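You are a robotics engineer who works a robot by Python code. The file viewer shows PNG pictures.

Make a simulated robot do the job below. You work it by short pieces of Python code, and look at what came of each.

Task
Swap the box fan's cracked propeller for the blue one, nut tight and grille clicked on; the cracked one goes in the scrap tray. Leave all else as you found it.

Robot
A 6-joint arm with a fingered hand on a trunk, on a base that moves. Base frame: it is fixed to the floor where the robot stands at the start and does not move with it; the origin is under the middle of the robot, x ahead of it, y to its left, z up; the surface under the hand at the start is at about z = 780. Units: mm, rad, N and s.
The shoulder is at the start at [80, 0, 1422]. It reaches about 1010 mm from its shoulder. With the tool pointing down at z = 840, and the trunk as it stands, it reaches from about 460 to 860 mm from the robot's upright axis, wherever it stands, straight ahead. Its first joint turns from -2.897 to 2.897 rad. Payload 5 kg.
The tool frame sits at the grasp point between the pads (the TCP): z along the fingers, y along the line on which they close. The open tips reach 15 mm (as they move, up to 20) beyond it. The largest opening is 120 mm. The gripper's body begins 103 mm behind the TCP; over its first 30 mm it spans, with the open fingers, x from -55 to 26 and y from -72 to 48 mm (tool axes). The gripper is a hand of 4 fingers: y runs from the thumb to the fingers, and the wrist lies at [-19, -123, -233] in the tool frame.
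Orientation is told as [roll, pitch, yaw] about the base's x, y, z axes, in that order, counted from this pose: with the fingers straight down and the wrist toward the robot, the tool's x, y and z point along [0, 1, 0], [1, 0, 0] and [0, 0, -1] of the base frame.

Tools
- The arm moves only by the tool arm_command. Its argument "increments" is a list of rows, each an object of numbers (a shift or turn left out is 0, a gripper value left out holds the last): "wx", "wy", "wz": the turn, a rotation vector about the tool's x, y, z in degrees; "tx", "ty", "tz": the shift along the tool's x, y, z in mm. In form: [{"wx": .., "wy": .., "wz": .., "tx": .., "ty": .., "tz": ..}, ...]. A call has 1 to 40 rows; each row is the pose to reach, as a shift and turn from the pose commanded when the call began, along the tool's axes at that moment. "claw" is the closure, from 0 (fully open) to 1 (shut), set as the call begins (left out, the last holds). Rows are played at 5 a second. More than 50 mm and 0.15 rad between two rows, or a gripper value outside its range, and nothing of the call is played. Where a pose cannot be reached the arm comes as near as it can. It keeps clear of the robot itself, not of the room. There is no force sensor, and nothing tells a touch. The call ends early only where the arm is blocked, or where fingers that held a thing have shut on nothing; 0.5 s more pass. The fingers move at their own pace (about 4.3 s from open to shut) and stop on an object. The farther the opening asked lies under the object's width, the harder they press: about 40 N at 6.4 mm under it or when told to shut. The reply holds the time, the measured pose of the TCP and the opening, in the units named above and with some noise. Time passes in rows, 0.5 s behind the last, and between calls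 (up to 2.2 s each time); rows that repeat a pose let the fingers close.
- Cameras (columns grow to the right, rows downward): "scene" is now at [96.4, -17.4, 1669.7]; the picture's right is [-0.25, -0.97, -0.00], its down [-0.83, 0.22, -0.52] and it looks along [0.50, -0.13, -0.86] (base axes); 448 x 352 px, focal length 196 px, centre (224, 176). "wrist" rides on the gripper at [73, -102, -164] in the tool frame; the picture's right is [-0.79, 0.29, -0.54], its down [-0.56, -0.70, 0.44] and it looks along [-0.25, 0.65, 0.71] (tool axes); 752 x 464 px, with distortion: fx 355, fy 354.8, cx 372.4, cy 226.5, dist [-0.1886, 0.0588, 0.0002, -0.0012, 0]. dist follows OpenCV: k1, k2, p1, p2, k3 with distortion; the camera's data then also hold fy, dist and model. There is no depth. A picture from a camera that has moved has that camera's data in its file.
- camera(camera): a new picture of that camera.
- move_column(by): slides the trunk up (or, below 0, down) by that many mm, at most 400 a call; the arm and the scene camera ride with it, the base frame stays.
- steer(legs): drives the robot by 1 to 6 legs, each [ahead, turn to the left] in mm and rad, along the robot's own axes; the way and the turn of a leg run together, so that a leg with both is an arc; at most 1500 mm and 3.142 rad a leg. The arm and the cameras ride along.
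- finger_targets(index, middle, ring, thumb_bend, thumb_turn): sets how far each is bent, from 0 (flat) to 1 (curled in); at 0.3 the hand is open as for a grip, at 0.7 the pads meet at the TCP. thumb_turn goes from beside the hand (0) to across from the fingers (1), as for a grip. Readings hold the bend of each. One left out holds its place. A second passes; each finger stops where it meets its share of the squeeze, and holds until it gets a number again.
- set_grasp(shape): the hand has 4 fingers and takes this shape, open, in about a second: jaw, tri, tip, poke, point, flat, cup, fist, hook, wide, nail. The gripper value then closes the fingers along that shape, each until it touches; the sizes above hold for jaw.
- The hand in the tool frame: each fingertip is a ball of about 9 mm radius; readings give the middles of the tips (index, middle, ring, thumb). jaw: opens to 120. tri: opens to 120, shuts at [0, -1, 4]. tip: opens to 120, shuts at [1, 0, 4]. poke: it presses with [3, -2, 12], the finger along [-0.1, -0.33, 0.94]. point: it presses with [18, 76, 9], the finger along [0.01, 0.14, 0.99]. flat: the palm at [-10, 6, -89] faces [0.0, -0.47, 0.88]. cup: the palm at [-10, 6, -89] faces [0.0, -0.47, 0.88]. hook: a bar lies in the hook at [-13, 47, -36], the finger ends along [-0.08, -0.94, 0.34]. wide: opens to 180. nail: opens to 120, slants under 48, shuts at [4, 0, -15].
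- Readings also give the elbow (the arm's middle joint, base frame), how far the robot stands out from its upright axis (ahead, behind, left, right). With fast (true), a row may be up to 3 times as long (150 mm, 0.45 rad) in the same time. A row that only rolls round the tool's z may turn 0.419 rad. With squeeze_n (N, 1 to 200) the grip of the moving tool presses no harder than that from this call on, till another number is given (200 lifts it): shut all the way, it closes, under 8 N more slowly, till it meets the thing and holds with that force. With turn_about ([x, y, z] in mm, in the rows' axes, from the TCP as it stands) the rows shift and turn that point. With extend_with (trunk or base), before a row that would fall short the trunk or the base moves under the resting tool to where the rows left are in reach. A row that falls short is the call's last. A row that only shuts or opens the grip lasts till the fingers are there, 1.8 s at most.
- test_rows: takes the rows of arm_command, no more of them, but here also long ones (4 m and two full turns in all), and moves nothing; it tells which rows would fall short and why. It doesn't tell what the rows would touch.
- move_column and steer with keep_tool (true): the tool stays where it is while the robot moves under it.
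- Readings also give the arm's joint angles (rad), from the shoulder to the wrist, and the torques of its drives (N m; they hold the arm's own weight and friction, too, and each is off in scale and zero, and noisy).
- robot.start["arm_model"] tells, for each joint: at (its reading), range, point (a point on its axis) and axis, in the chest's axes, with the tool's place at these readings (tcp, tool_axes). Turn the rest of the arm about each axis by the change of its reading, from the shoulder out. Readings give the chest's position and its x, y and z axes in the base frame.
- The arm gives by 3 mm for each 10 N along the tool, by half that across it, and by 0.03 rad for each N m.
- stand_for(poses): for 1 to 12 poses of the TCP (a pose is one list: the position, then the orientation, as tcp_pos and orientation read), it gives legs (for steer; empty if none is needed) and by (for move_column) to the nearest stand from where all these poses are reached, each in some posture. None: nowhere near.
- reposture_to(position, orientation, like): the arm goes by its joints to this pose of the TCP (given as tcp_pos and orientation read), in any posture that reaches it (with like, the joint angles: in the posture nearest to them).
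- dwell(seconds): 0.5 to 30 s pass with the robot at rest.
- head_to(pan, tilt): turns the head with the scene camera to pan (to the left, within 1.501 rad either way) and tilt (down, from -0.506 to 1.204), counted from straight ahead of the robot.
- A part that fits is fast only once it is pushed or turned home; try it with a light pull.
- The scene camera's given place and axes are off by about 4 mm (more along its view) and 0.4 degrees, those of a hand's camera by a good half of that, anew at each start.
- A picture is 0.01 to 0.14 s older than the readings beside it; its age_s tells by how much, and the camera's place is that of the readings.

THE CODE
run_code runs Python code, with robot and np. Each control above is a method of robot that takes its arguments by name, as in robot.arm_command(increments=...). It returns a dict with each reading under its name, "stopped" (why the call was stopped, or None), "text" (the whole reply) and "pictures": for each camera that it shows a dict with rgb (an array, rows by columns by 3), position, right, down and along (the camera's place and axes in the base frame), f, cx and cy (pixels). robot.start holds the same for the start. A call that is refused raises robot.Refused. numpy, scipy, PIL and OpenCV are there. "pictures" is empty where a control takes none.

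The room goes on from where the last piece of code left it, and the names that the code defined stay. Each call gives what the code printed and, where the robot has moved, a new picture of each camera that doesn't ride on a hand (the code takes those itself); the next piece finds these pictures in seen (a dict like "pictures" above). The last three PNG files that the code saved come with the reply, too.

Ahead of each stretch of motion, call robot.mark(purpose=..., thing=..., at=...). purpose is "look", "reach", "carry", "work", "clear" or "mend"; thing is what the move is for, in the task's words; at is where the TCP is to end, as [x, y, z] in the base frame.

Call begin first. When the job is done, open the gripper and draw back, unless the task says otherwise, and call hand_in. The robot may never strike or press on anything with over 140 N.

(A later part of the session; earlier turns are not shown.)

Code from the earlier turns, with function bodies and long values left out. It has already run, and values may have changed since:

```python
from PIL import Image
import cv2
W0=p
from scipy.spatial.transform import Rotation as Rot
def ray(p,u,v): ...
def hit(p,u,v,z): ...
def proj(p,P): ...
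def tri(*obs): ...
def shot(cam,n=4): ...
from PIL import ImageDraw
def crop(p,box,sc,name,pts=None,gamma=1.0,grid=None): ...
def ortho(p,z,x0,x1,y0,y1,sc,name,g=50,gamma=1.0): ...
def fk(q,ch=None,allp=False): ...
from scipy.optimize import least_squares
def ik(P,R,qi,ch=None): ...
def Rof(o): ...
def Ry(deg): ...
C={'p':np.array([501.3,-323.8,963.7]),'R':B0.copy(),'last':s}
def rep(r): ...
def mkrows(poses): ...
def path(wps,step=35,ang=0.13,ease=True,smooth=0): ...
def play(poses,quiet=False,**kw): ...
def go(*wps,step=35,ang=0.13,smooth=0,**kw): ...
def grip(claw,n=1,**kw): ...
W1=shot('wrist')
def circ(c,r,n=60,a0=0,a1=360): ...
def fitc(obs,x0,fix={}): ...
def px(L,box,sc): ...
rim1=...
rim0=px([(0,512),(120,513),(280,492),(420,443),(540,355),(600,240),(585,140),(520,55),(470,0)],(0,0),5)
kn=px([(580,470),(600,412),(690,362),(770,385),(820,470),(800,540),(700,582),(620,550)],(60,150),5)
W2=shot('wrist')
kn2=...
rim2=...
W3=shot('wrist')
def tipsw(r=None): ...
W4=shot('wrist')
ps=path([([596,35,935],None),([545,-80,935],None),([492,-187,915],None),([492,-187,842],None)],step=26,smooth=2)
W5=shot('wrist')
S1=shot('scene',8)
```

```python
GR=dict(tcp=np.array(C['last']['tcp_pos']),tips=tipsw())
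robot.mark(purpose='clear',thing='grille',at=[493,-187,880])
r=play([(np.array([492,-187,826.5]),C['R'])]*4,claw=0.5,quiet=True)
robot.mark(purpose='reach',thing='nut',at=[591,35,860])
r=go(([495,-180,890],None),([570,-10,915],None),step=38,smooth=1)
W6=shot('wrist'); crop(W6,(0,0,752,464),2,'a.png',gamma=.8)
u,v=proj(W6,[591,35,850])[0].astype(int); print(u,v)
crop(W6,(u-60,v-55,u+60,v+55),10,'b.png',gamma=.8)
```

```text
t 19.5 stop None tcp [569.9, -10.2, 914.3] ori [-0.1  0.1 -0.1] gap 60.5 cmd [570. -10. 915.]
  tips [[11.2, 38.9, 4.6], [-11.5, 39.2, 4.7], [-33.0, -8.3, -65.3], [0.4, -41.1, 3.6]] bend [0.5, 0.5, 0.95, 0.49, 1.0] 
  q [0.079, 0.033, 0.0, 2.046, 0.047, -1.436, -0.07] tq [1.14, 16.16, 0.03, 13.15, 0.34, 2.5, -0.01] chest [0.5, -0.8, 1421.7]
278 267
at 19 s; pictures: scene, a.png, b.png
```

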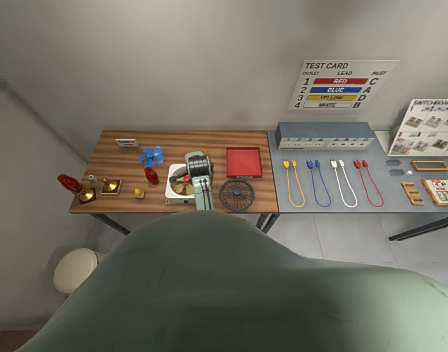

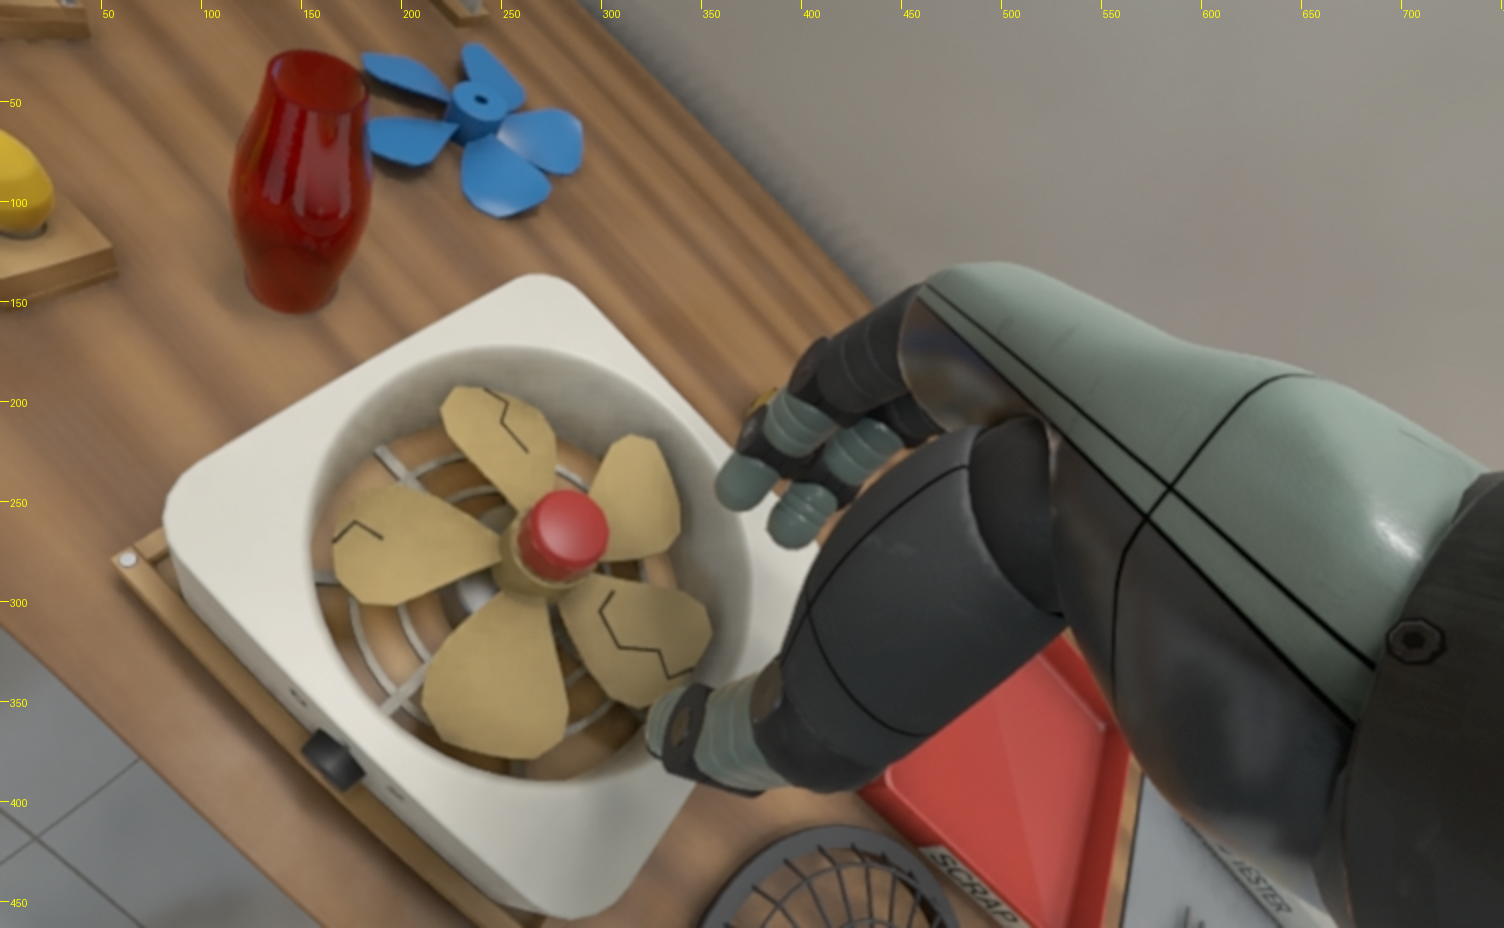

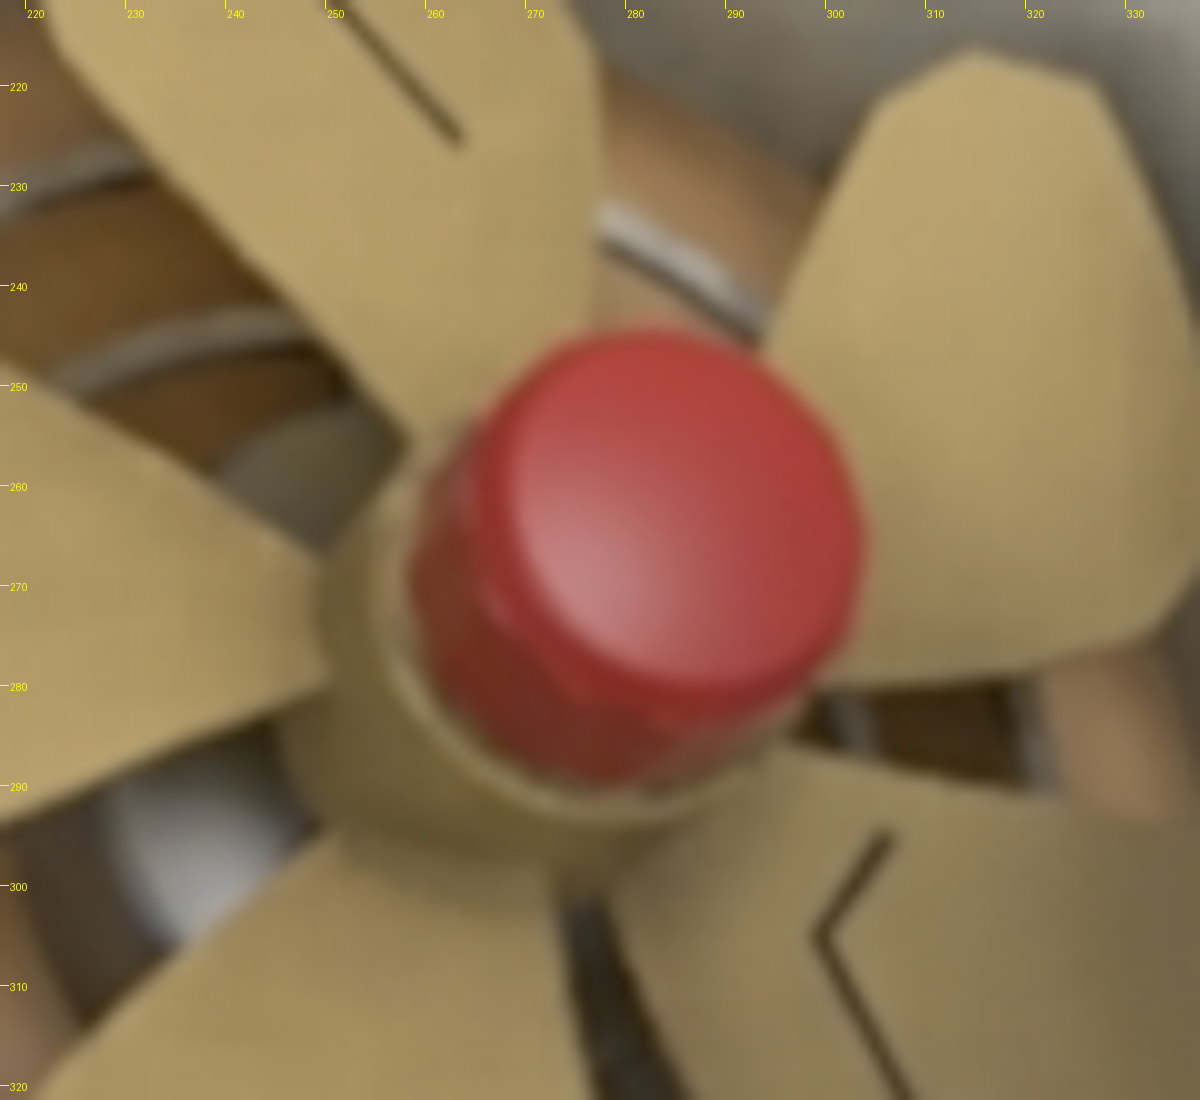

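```python
op6=px([(307,560),(318,475),(360,400),(430,357),(505,345),(600,365),(690,435),(740,520),(752,590),(325,635),(390,720),(470,768),(560,783),(640,765)],(0,0),2)
op5=px([(130,98),(200,132),(280,155),(380,165),(450,158),(520,128),(549,75),(530,20),(40,35)],(0,0),2)
print('opening',fitc([(W6,op6),(W5,op5)],[590,35,848,80]))
nt6=px([(512,490),(535,400),(590,345),(670,332),(770,370),(840,460),(862,560),(820,645),(720,685),(620,655),(545,580)],(218,212),10)
for z in(855,860,865,870):print('top',fitc([(W6,nt6)],[590,35,860,12],{2:z}))
nb6=px([(408,570),(425,660),(480,735),(540,772),(610,790),(690,775),(425,490)],(218,212),10)
for z in(835,840,845,850):print('bottom',fitc([(W6,nb6)],[590,35,860,12],{2:z}))
hb6=px([(372,600),(395,700),(460,775),(540,815),(620,825),(700,805),(385,510)],(218,212),10)
for z in(835,840,845,850):print('hub',fitc([(W6,hb6)],[590,35,860,12],{2:z}))
print('crack',tri((W6,299.5,305),(W5,182.5,43)),tri((W6,309.5,323),(W5,190,59.5)),tri((W6,329.5,324.5),(W5,214,66)))
ps=path([([591,35,895],Ry(-85)),([591,35,858],None)],step=30,ang=.145)
ps2=[(np.array([591,35,858.]),Ry(a)) for a in range(-70,126,15)]
print(robot.test_rows(increments=mkrows(ps+ps2))['text'],len(ps))
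```

```text
opening (array([591.073,  34.462, 847.084,  83.812]), 0.7202606794453685)
top (array([595.5  ,  32.829, 855.   ,  13.332]), 0.2913782060620436)
top (array([592.644,  33.495, 860.   ,  13.034]), 0.28480479529573516)
top (array([589.788,  34.162, 865.   ,  12.735]), 0.2782343453841123)
top (array([586.932,  34.828, 870.   ,  12.436]), 0.27166692429143474)
bottom (array([596.246,  32.637, 835.   ,  15.459]), 0.10647367512630022)
bottom (array([593.61 ,  33.252, 840.   ,  15.142]), 0.10428721801208533)
bottom (array([590.973,  33.867, 845.   ,  14.825]), 0.10210085585230741)
bottom (array([588.337,  34.482, 850.   ,  14.507]), 0.09991458412445352)
hub (array([594.327,  33.046, 835.   ,  16.954]), 0.1337822506906041)
hub (array([591.73 ,  33.652, 840.   ,  16.606]), 0.13103148752048127)
hub (array([589.133,  34.259, 845.   ,  16.257]), 0.1282811465114656)
hub (array([586.535,  34.865, 850.   ,  15.909]), 0.12553120992759367)
crack (array([584.764,   4.036, 829.529]), [0.7, 0.7]) (array([576.372,  -9.362, 828.767]), [0.6, 0.6]) (array([583.023, -24.26 , 830.641]), [0.7, 0.7])
would fall short: row 27 (row 27: joint 5 at its end (1 is at the shoulder); short by 2.0 mm and 0.07 rad; the last pose is in reach with the trunk moved by 50.0 mm; with extend_with the robot looks for a place from which the rows are in reach)
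fingertips at the last pose, as now bent (base frame): [[559.0, 61.0, 853.0], [577.0, 74.0, 853.0], [622.0, 48.0, 923.0], [613.0, 2.0, 854.0]] 13
at 19 s; pictures: scene
```

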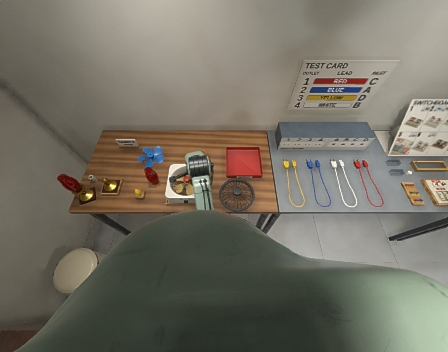

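```python
r=go(([591,33,890],Ry(-85)),ang=.145,claw=0.56)
W7=shot('wrist'); crop(W7,(0,0,752,464),2,'a.png',gamma=.8,pts=circ([591.07,34.46,847.1],83.8,48))
u,v=proj(W7,[591,35,850])[0].astype(int); print(u,v)
crop(W7,(u-60,v-55,u+60,v+55),10,'b.png',gamma=.8,pts=circ([591,34,863],12.85,24))
```

```text
t 22.2 stop None tcp [590.3, 31.7, 889.7] ori [  0.3  -0.2 -85.3] gap 52.9 cmd [591.  33. 890.]
  tips [[11.4, 36.3, 4.6], [-11.8, 34.6, 4.6], [-33.0, -8.3, -65.3], [-0.1, -36.9, 3.8]] bend [0.52, 0.53, 0.95, 0.52, 1.0] 
  q [-0.311, 0.332, 0.0, 1.566, -0.691, -1.962, 1.548] tq [0.82, 22.83, 0.57, 11.68, -1.25, 0.45, -0.07] chest [0.6, -0.5, 1421.7]
333 321
at 22 s; pictures: scene, a.png, b.png
```

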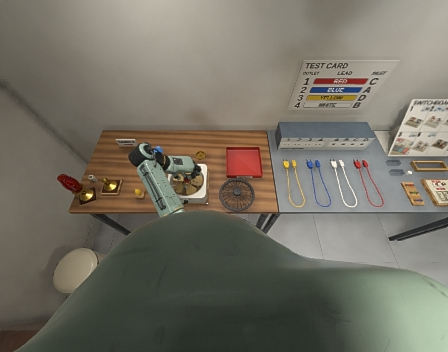

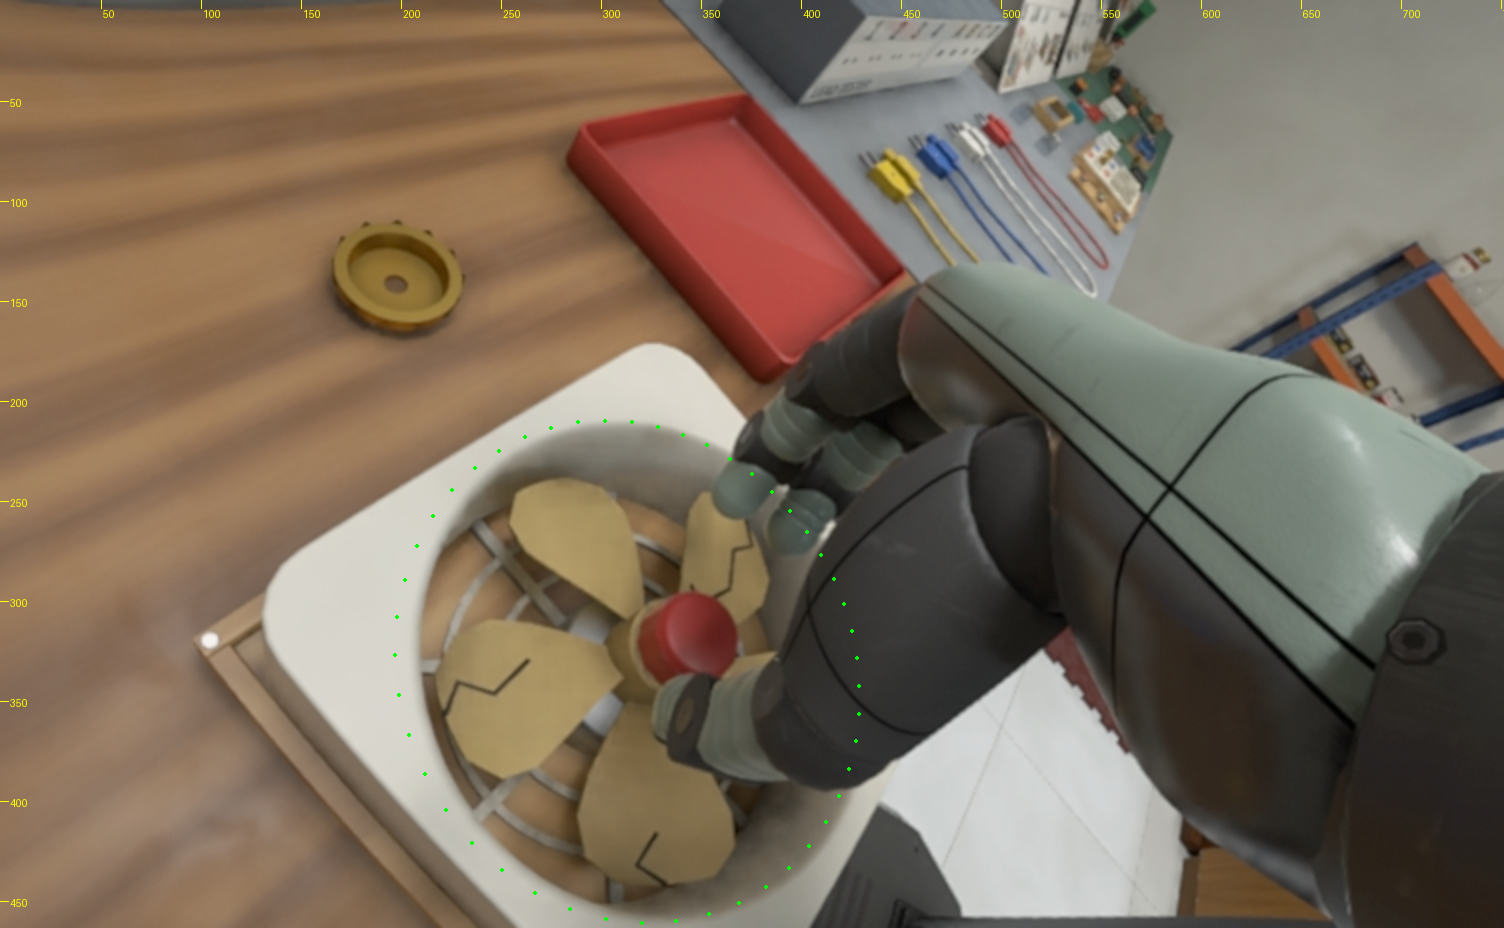

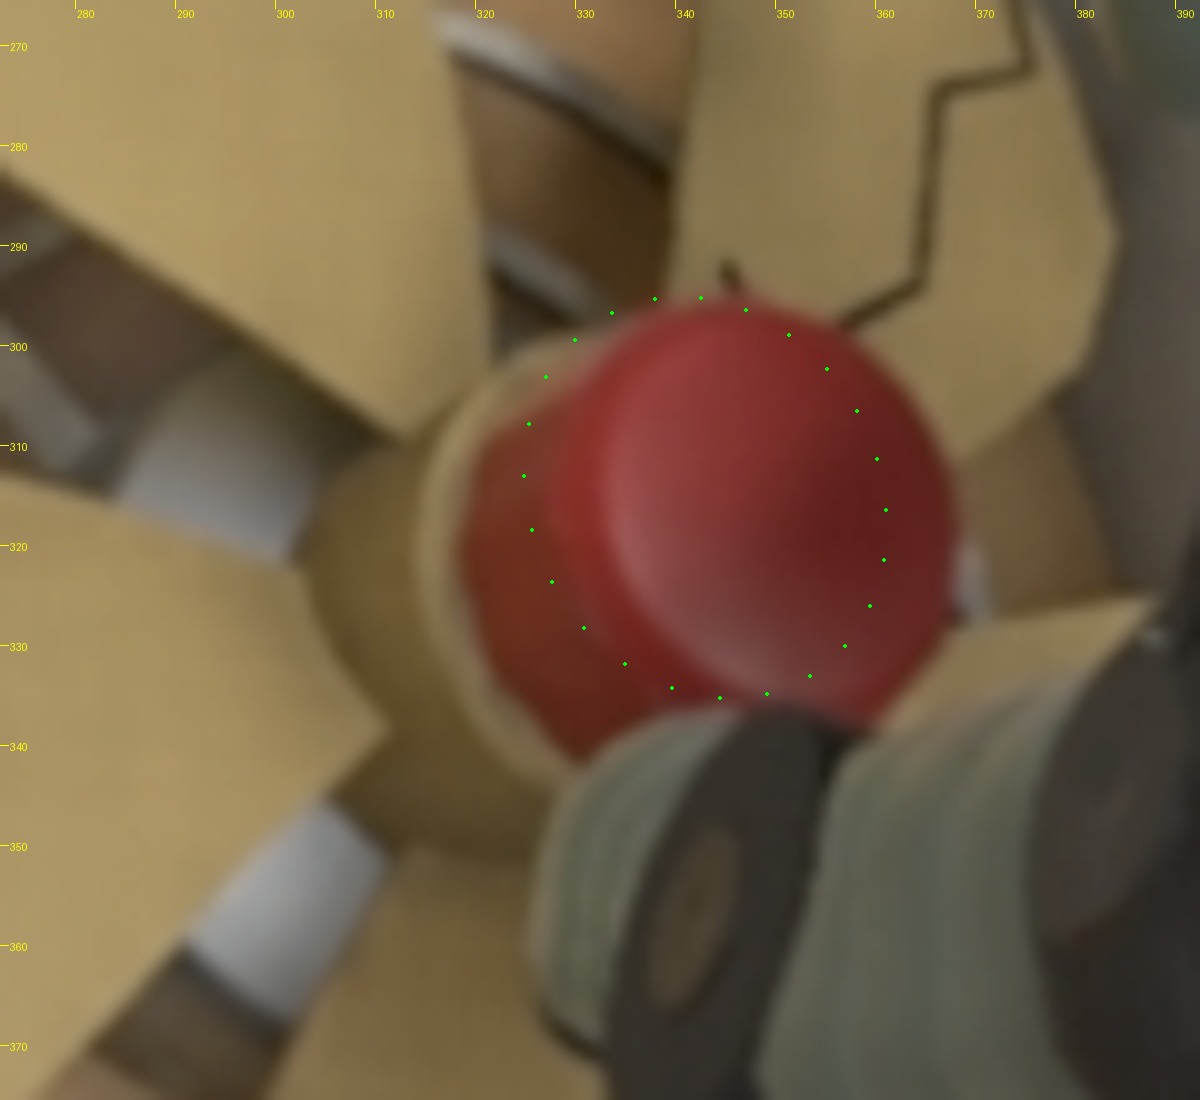

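```python
V=dict(W0=W0,W1=W1,W2=W2,W3=W3,W4=W4,W5=W5,W6=W6,W7=W7)
OB={'gold':dict(W0=(201.7,68.7),W1=(322.3,218.7),W5=(326.5,57.5),W7=(197.7,141.7)),
'sFR':dict(W1=(181.3,429.3),W5=(107.3,210.3)),
'sFL':dict(W1=(19.3,267.3),W2=(99.2,344.7),W6=(63.5,279.2)),
'sBR':dict(W0=(164.7,110.2),W5=(311,103.3)),
'blue':dict(W1=(188.6,69.7),W2=(257.5,85.5),W6=(240,49.5)),
'cA1':dict(W5=(190,59.5),W6=(309.5,323),W7=(364.4,294.3)),
'cA2':dict(W5=(214,66),W6=(329.5,324.5),W7=(366,274.3),W1=(238.7,307)),
'cA0':dict(W5=(192,34.5),W6=(306,295),W7=(345.3,292),W1=(219.5,282)),
'cA3':dict(W6=(334,338.5),W7=(375.5,272.5)),
'cB0':dict(W6=(263.4,225.5),W7=(264,329.5),W2=(292.5,281)),
'cB1':dict(W6=(250.5,210.5),W7=(247,346.5),W2=(279.3,266.5)),
'cB2':dict(W6=(254,201.5),W7=(229,341),W1=(183,204)),
'cC0':dict(W6=(191,268.7),W7=(328,416.5),W1=(123.3,258.6)),
'cC1':dict(W6=(177,260.3),W7=(318.3,432),W1=(113.2,251.8)),
}
def sheet(items,name,h=10,sc=8,cols=9):
    n=len(items);W=(2*h+1)*sc;im=Image.new('RGB',(cols*W,((n-1)//cols+1)*W))
    for i,(lab,p,(u,v)) in enumerate(items):
        M=np.array([[1/sc,0,u-(W-1)/2/sc],[0,1/sc,v-(W-1)/2/sc]])
        t=Image.fromarray(cv2.warpAffine(p['rgb'],M,(W,W),flags=cv2.INTER_CUBIC|cv2.WARP_INVERSE_MAP));d=ImageDraw.Draw(t)
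        d.ellipse([W/2-2,W/2-2,W/2+1,W/2+1],fill='lime');d.text((2,2),lab,fill='red');d.rectangle([0,0,W,W],outline='black')
        im.paste(t,((i%cols)*W,(i//cols)*W))
    im.save(name)
sheet([(k+' '+w,V[w],uv) for k,o in OB.items() for w,uv in o.items()],'a.png')
rr=C['last']
crop(W7,(340,205,430,290),12,'b.png',gamma=.6,pts=tipsw()[[0,1]])
```

```text
at 22 s; pictures: a.png, b.png
```

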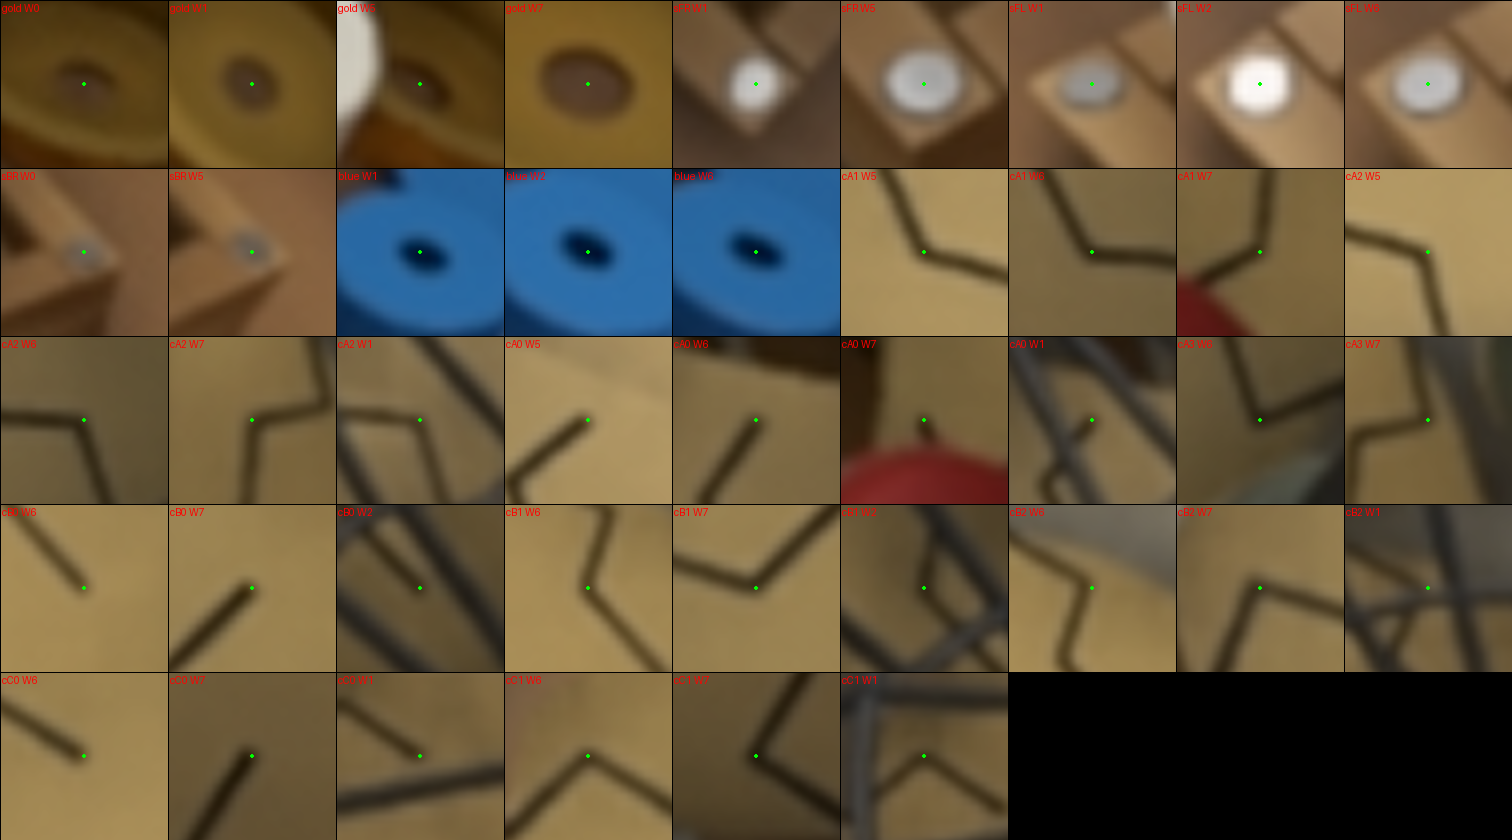

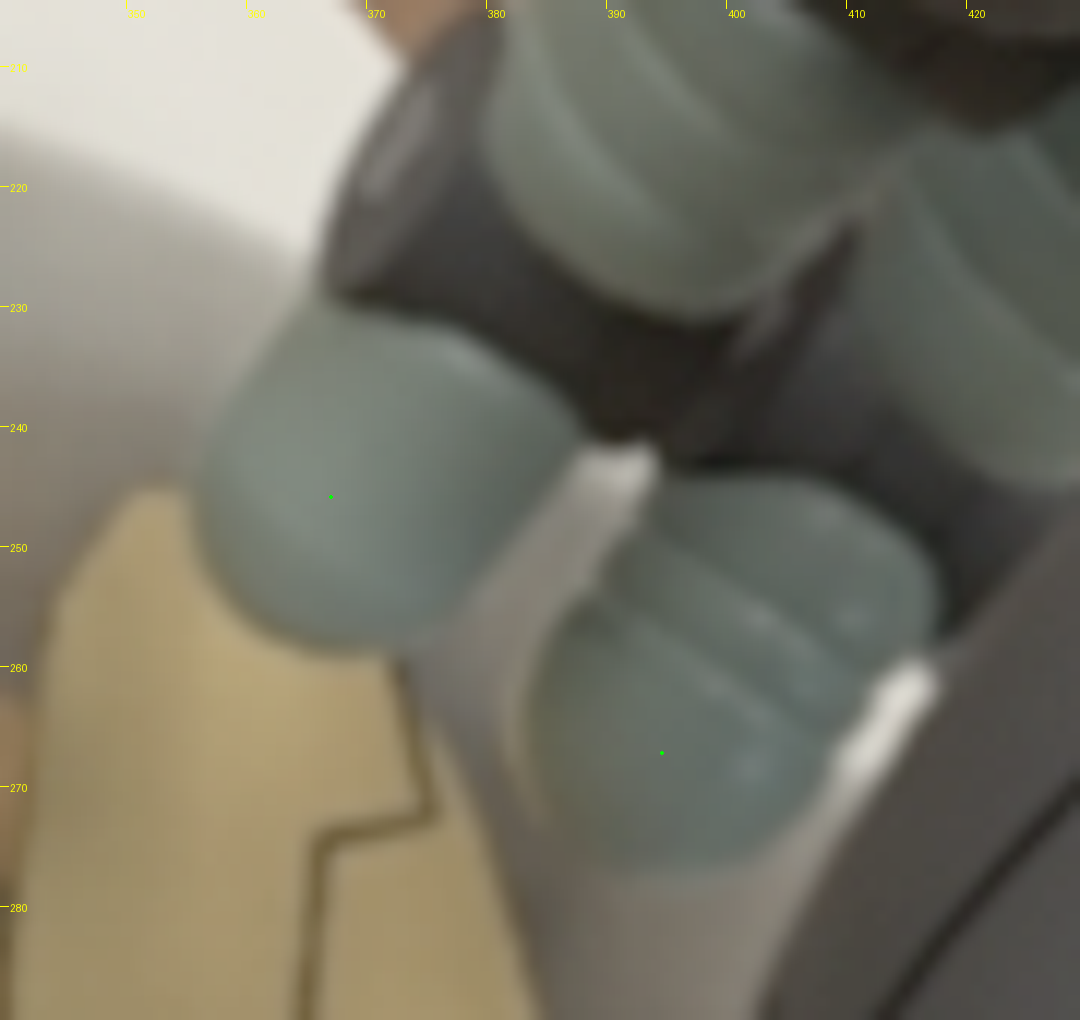

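```python
def adj(p,x):
    Rc=np.c_[p['right'],p['down'],p['along']]; q=dict(p)
    q['position']=p['position']+Rc@x[:3]; R2=Rc@Rot.from_rotvec(np.radians(x[3:6])).as_matrix()
    q['right'],q['down'],q['along']=R2.T
    if len(x)>6: q['f']=p['f']*(1+x[6]/100); q['fy']=p['fy']*(1+x[6]/100)
    return q
OB['blue']['W1']=(189,70.1)
TIPOBS=[('W7',tipsw()[0],(368,246.3)),('W7',tipsw()[1],(396,265.5))]
def bundle(verbose=True):
    names=list(OB); vs=sorted({w for o in OB.values() for w in o})
    X0=np.array([tri(*[(V[w],*uv) for w,uv in OB[k].items()])[0] for k in names])
    def f(z,det=False):
        cal=z[:7]; dv=z[7:7+6*len(vs)].reshape(-1,6); X=z[7+6*len(vs):].reshape(-1,3)
        cams={w:adj(adj(V[w],cal),dv[i]) for i,w in enumerate(vs)}
        res=[cal/np.array([2.5,2.5,4,.25,.25,.25,.3]),(dv/np.array([.4,.4,.4,.1,.1,.1])).ravel()]
        for k,P in zip(names,X):
            for w,uv in OB[k].items():
                e=proj(cams[w],P)[0]-uv; res.append(e/.4)
                if det and np.abs(e).max()>.8: print(k,w,e)
        for w,P,uv in TIPOBS: res.append((proj(adj(V[w],cal),P)[0]-uv)/1.5)
        return np.concatenate(res)
    o=least_squares(f,np.r_[np.zeros(7+6*len(vs)),X0.ravel()],loss='soft_l1',f_scale=2)
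    f(o.x,True); cov=np.linalg.inv(o.jac.T@o.jac)
    print('cal',o.x[:7],'sd',np.sqrt(np.diag(cov))[:7],'cost',o.cost)
    dv=o.x[7:7+6*len(vs)].reshape(-1,6)
    if verbose:
        for w,d in zip(vs,dv):print(w,d)
        for k,P in zip(names,o.x[7+6*len(vs):].reshape(-1,3)):print(k,P)
    return o.x[:7],{w:adj(adj(V[w],o.x[:7]),dv[i]) for i,w in enumerate(vs)}
CAL,A=bundle()
nt7=px([(607,490),(625,400),(680,330),(760,305),(850,340),(920,410),(958,510),(950,620),(900,685),(760,700),(680,640),(630,570)],(273,266),10)
print('nut top',fitc([(A['W6'],nt6),(A['W7'],nt7)],[590,35,860,12]))
hb7=px([(418,540),(430,450),(480,375),(550,335),(430,630),(470,720),(530,775)],(273,266),10)
print('hub',fitc([(A['W6'],hb6),(A['W7'],hb7)],[590,35,860,12]))
op7=px([(420,640),(428,550),(465,480),(540,432),(620,421),(700,440),(432,730),(480,825),(560,890),(660,917),(750,905)],(0,0),2)
print('open',fitc([(A['W6'],op6),(A['W7'],op7),(A['W5'],op5)],[590,35,850,82]))
print('knob',fitc([(A['W1'],kn),(A['W2'],kn2)],[590,40,890,20]),'rim',fitc([(A['W1'],rim1),(A['W2'],rim2),(A['W0'],rim0)],[590,40,850,88]))
```

```text
cal [-1.272 -0.117 -5.474 -0.077  0.074 -0.362 -0.086] sd [0.881 0.93  1.522 0.174 0.161 0.141 0.277] cost 14.232791422470001
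W0 [-0.044  0.153  0.02  -0.052 -0.016 -0.051]
W1 [-0.049  0.144  0.059 -0.079 -0.019 -0.069]
W2 [ 0.112  0.125 -0.392 -0.019 -0.008  0.01 ]
W5 [ 0.045 -0.09  -0.061  0.033  0.016  0.017]
W6 [-0.024 -0.309  0.323  0.103  0.042  0.032]
W7 [-0.06   0.019 -0.016 -0.009  0.     0.006]
gold [766.964 -60.504 781.626]
sFR [465.883 -35.905 798.838]
sFL [515.939 156.725 797.777]
sBR [659.757 -85.184 796.011]
blue [822.561 207.606 807.419]
cA1 [572.888  -7.234 831.243]
cA2 [579.644 -22.185 833.197]
cA0 [589.313   5.584 836.589]
cA3 [572.282 -31.161 831.039]
cB0 [624.295  62.251 831.112]
cB1 [627.845  77.944 833.083]
cB2 [638.837  80.515 830.712]
cC0 [559.63   87.597 833.143]
cC1 [560.251  98.801 830.872]
nut top (array([587.332,  35.841, 866.764,  12.854]), 0.2838022018524294)
hub (array([587.4  ,  35.435, 847.857,  17.359]), 0.35473873648368326)
open (array([587.652,  36.019, 850.063,  83.964]), 1.1891701912317512)
knob (array([587.703,  35.984, 887.946,  19.195]), 0.3180734658283298) rim (array([587.641,  35.77 , 854.553,  89.367]), 1.1705519393350468)
at 22 s; pictures: none, as the robot has not moved
```

```python
AXY=np.array([587.6,35.9])
def wshot(n=4): return adj(shot('wrist',n),CAL)
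def at(z,dx=0,dy=0): return [AXY[0]+dx,AXY[1]+dy,z]
robot.mark(purpose='reach',thing='nut',at=at(861.5))
r=go((at(861.5,.5,.5),None),step=12)
r=grip(1.0,squeeze_n=40)
print(tipsw())
W8=wshot(); crop(W8,(260,220,440,400),6,'a.png',gamma=.7)
```

```text
t 23.5 stop None tcp [587.1, 36.9, 861.1] ori [  0.3  -0.1 -85.1] gap 52.9 cmd [588.1  36.4 861.5]
  tips [[11.4, 36.3, 4.6], [-11.8, 34.6, 4.6], [-33.0, -8.3, -65.3], [-0.1, -36.9, 3.8]] bend [0.52, 0.53, 0.95, 0.52, 1.0] 
  q [-0.321, 0.316, 0.0, 1.504, -0.672, -1.908, 1.606] tq [0.7, 23.26, 0.01, 11.18, -1.29, 0.57, -0.01] chest [0.6, -0.6, 1421.7]
t 25.8 stop None tcp [586.9, 36.4, 861.5] ori [  0.1  -0.3 -85.3] gap 16.8 cmd [588.1  36.4 861.5]
  tips [[9.6, 16.8, 5.4], [-9.5, 18.8, 4.9], [-33.5, -7.8, -71.8], [1.1, -21.2, 2.8]] bend [0.64, 0.63, 0.99, 0.62, 1.0] 
  q [-0.321, 0.318, 0.0, 1.503, -0.677, -1.911, 1.607] tq [0.48, 24.36, 0.04, 11.93, -0.93, 0.69, -0.04] chest [0.7, -0.9, 1421.7]
[[597.87   20.421 856.22 ]
 [579.     16.85  856.694]
 [552.691  41.82  933.185]
 [586.25   57.602 858.575]]
at 26 s; pictures: scene, a.png
```

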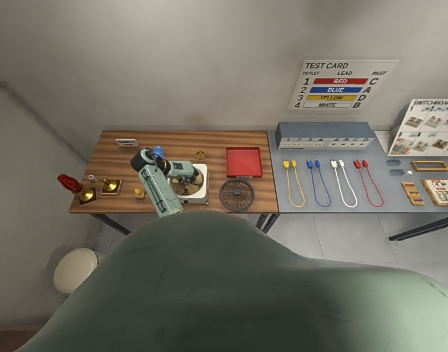

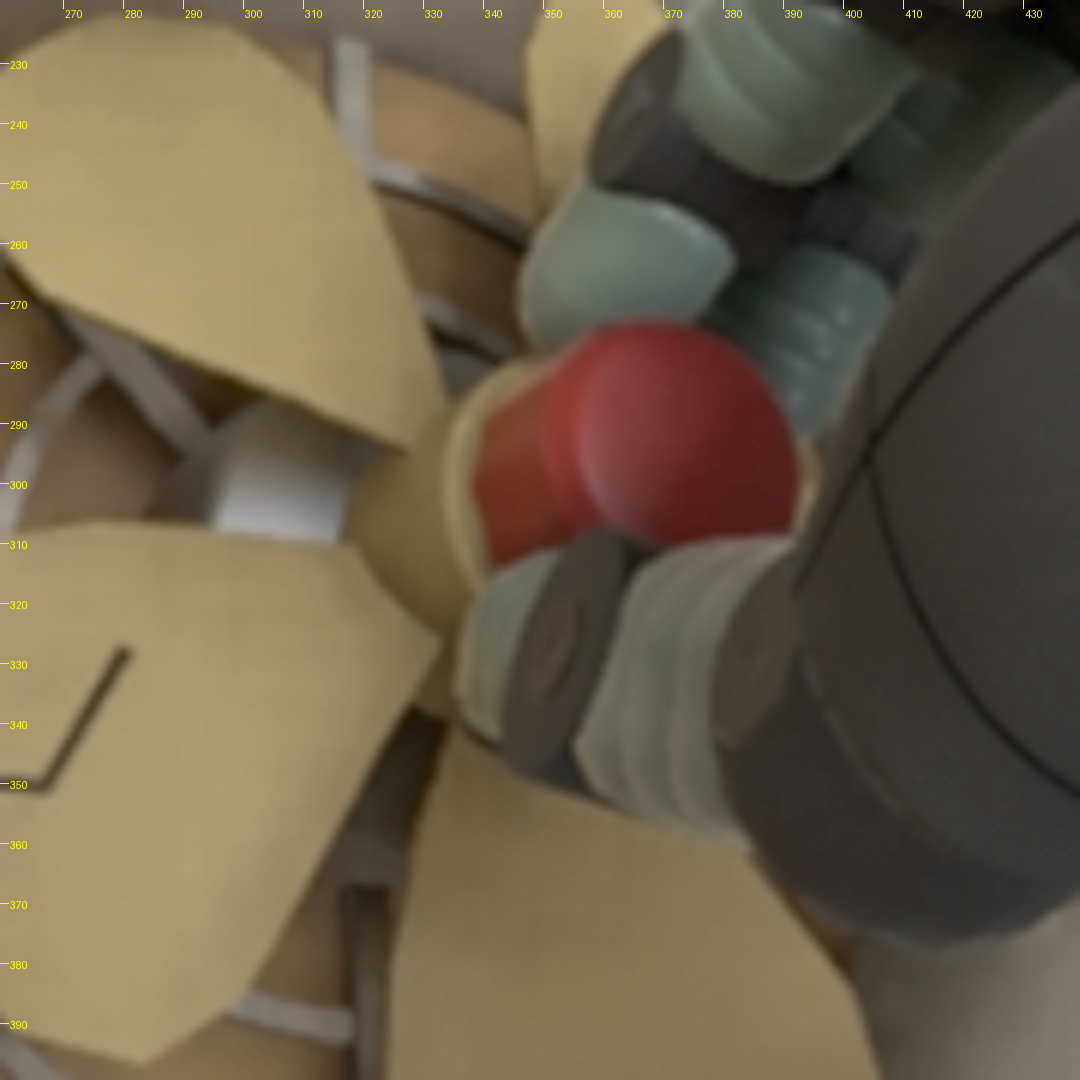

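```python
def turn(a0,a1,z1=None,st=18,xy=None,**kw):
    n=int(np.ceil(abs(a1-a0)/st))+1; w=np.ones(n); w[0]=w[-1]=.5; ss=np.cumsum(w)/w.sum()
    p0=C['p'].copy(); p1=p0.copy()
    if z1 is not None: p1[2]=z1
    if xy is not None: p1[:2]=xy
    ex=kw.pop('extra',[])
    return play([(p0+(p1-p0)*x,Ry(a0+(a1-a0)*x)) for x in ss]+[(p1+[0,0,e],Ry(a1)) for e in ex],**kw)
robot.mark(purpose='work',thing='nut',at=at(863))
r=turn(-85,-40,862,st=12)
W9=wshot(); crop(W9,(260,220,440,400),6,'a.png',gamma=.7,pts=[[589.313,5.584,836.589],[624.295,62.251,831.112],[627.845,77.944,833.083],[559.63,87.597,833.143]])
```

```text
t 27.3 stop None tcp [590.0, 38.6, 861.8] ori [  0.1  -0.2 -40. ] gap 15.8 cmd [588.1  36.4 862. ]
  tips [[10.3, 14.5, 5.1], [-5.9, 20.0, 5.1], [-32.6, -4.3, -78.1], [1.1, -21.2, 2.8]] bend [0.66, 0.62, 1.0, 0.62, 1.0] 
  q [-0.248, 0.101, 0.0, 1.799, -0.513, -1.492, 0.88] tq [2.76, 15.17, -0.63, 12.65, -2.03, 0.08, -0.21] chest [0.3, 0.7, 1420.9]
at 28 s; pictures: scene, a.png
```

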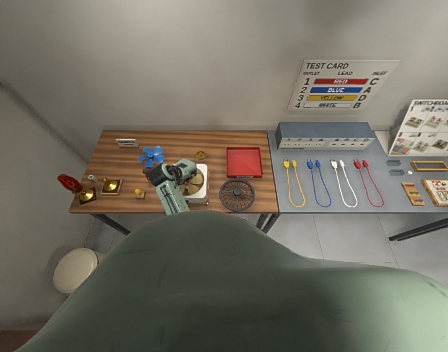

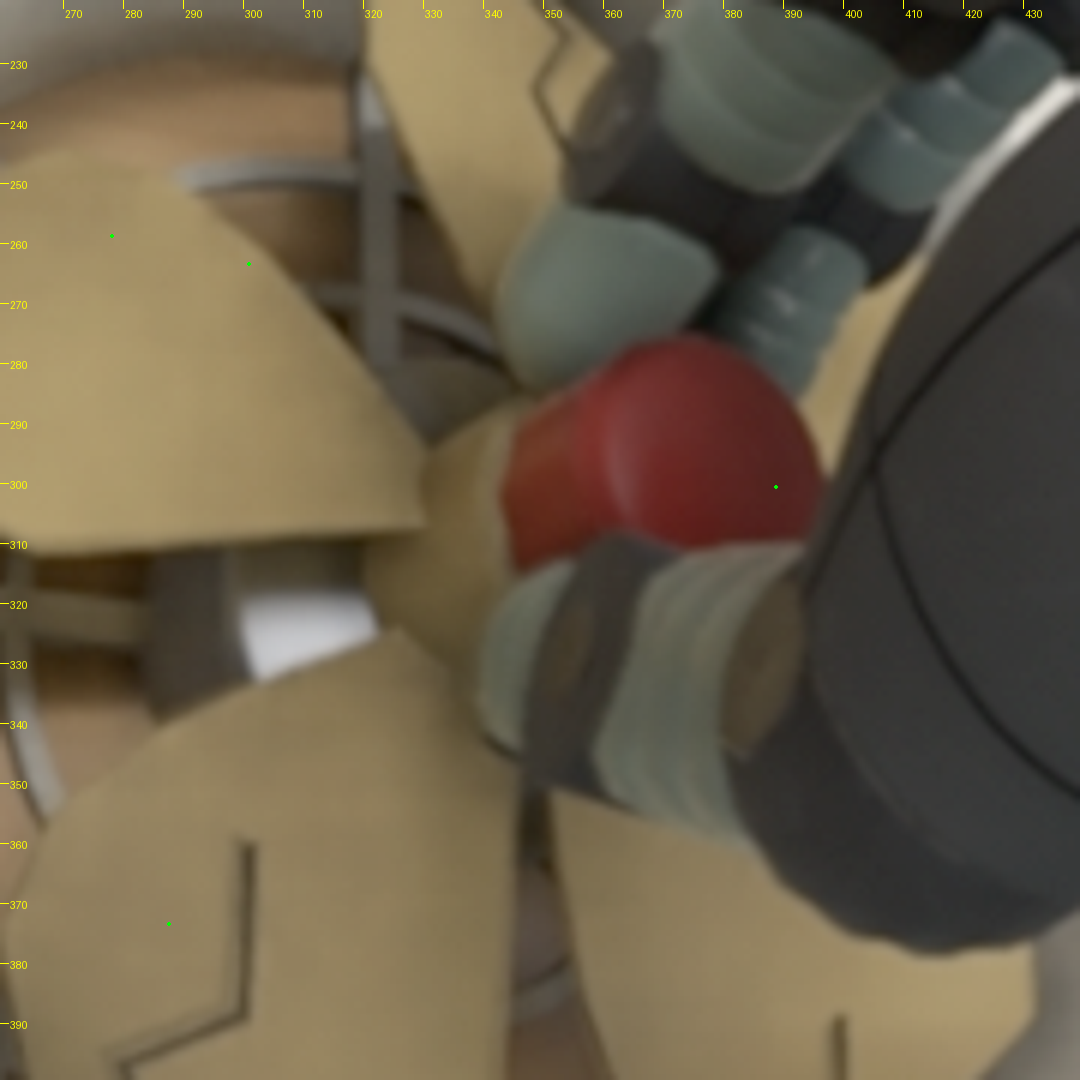

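```python
W10=wshot(1); crop(W10,(60,130,480,464),3.5,'a.png',gamma=.7,pts=np.r_[circ(at(850),84,48),circ(at(866.8),12.85,16),circ(at(847.5),17.3,16),[[515.939,156.725,797.777],[659.757,-85.184,796.011]]])
for p,uv in[(W8,(280,327.5)),(W9,(301,360))]:
    d=hit(p,*uv,831)[:2]-AXY; print(np.degrees(np.arctan2(d[1],d[0])),np.linalg.norm(d))
crop(W10,(300,250,420,370),9,'b.png',gamma=.6,pts=np.r_[circ(at(866.8),12.85,16),circ(at(847.5),17.3,16)])
```

```text
46.36194937033805 45.91582331756747
118.50798309614007 46.76770764902057
at 28 s; pictures: a.png, b.png
```

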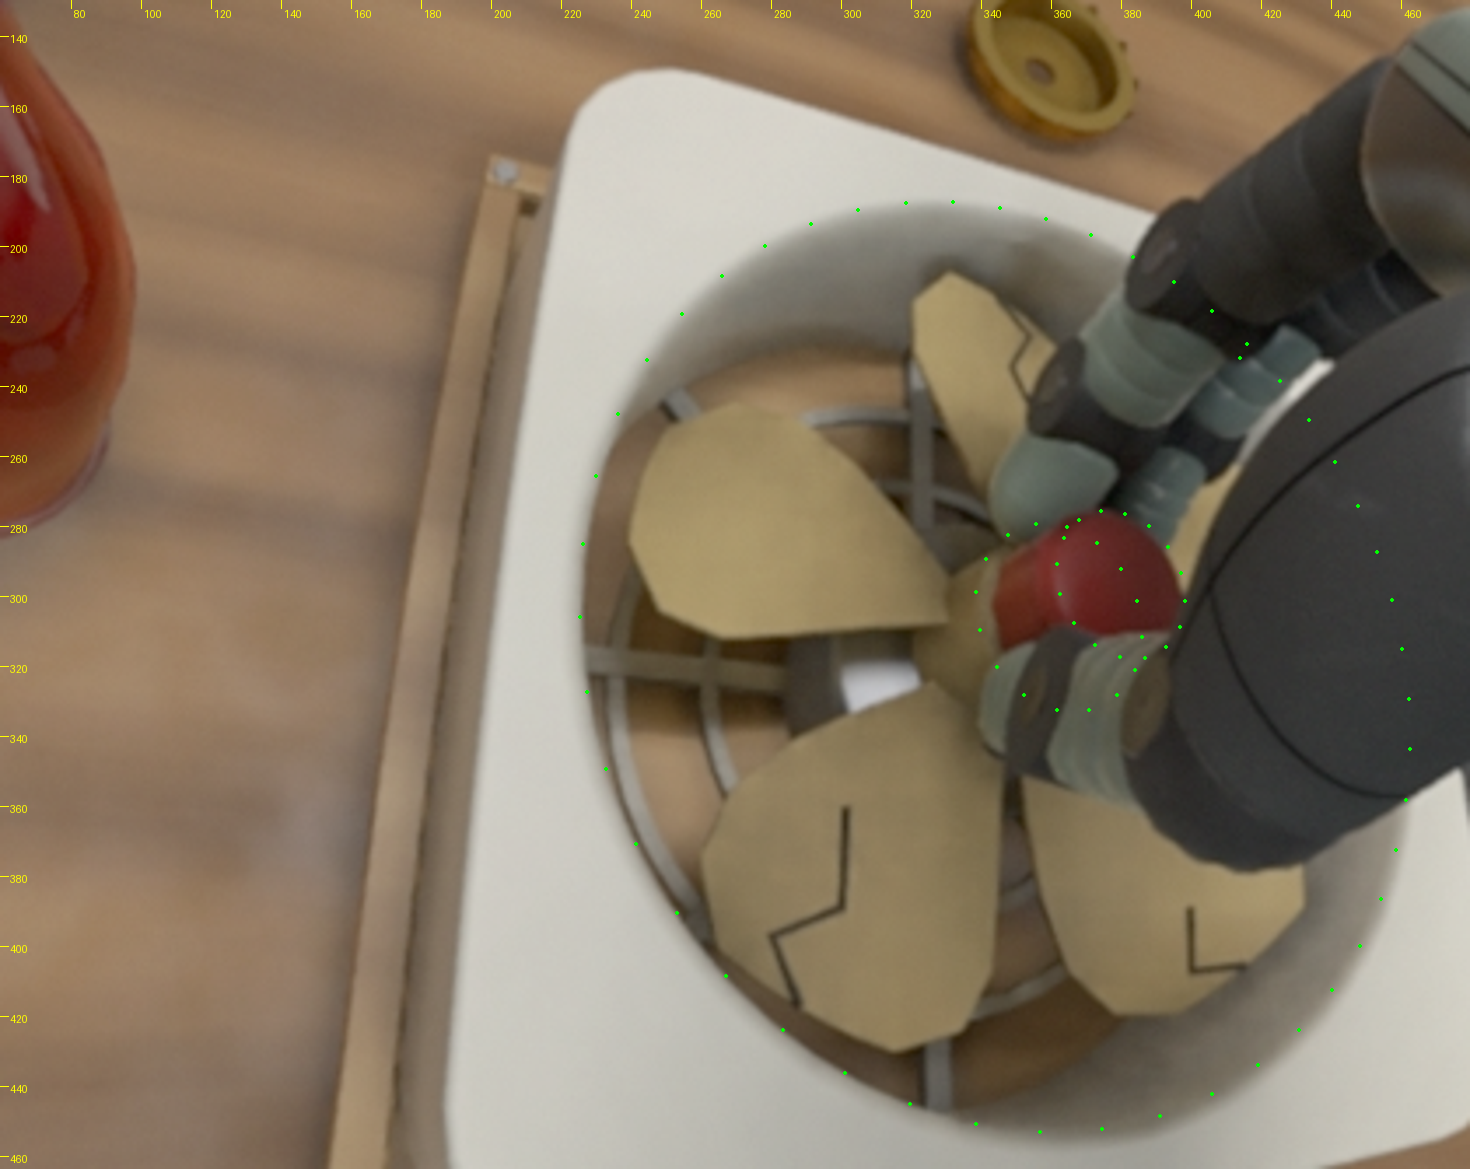

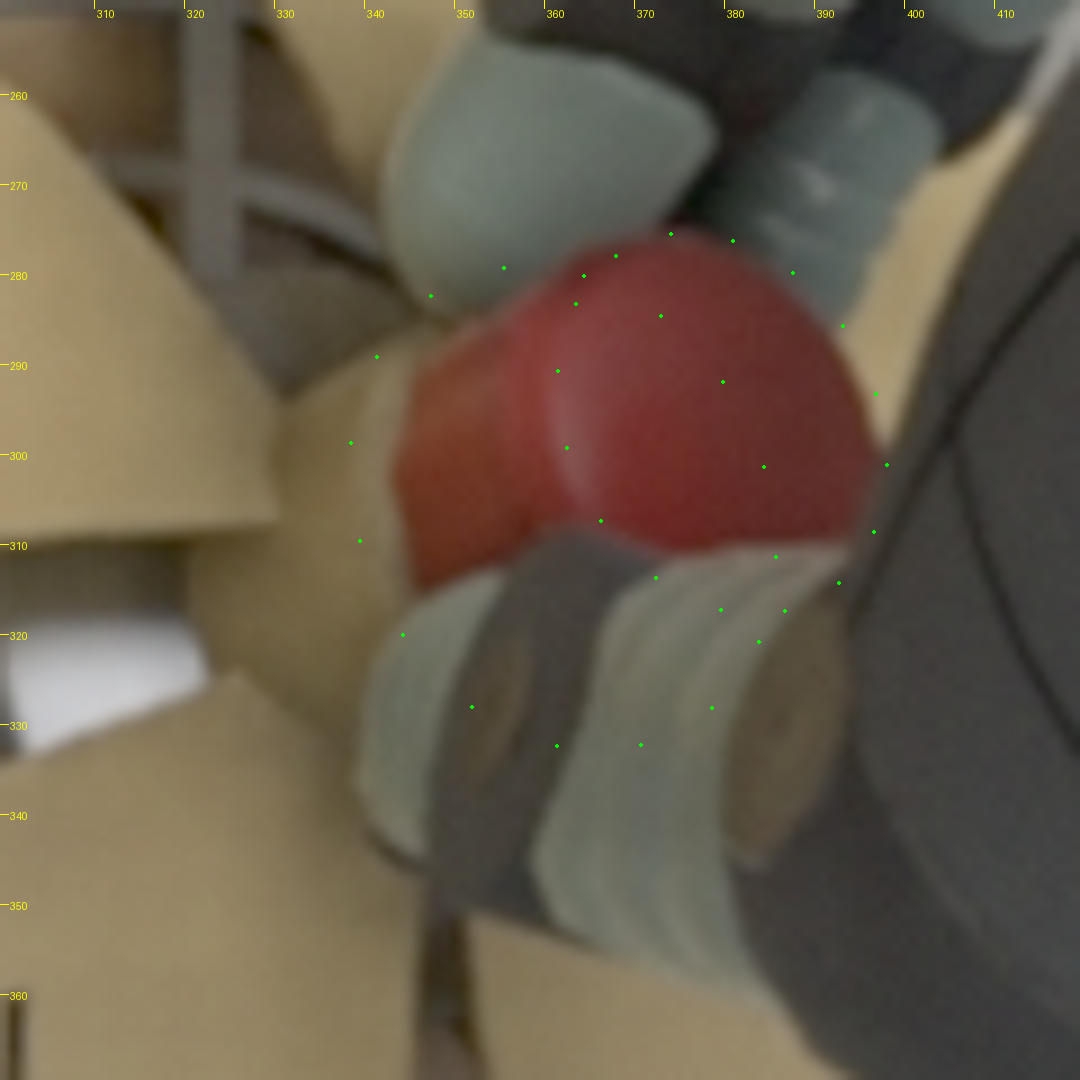

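```python
r=turn(-40,110,864.5,st=16,xy=AXY)
print(tipsw())
W11=wshot(2); crop(W11,(60,130,480,464),3,'a.png',gamma=.7,pts=np.r_[circ(at(850),84,48)])
crop(W11,(300,250,420,370),9,'b.png',gamma=.6,pts=np.r_[circ(at(866.8),12.85,16),circ(at(847.5),17.3,16)])
```

```text
t 30.4 stop None tcp [580.4, 32.0, 861.4] ori [  0.3  -0.2 110.1] gap 14.3 cmd [587.6  35.9 864.5]
  tips [[10.3, 8.8, 3.6], [-11.1, 22.2, 5.2], [-32.6, -4.3, -78.1], [-1.5, -17.9, 2.3]] bend [0.7, 0.61, 1.0, 0.63, 1.0] 
  q [0.134, 0.494, 0.0, 1.225, 0.62, -1.983, -1.876] tq [-3.02, 37.53, 0.05, 15.33, 3.9, 4.22, -0.31] chest [-0.6, -1.3, 1421.9]
[[567.68   36.726 857.887]
 [583.153  56.674 856.233]
 [612.963  39.019 939.318]
 [587.953  15.714 859.021]]
at 30 s; pictures: scene, a.png, b.png
```

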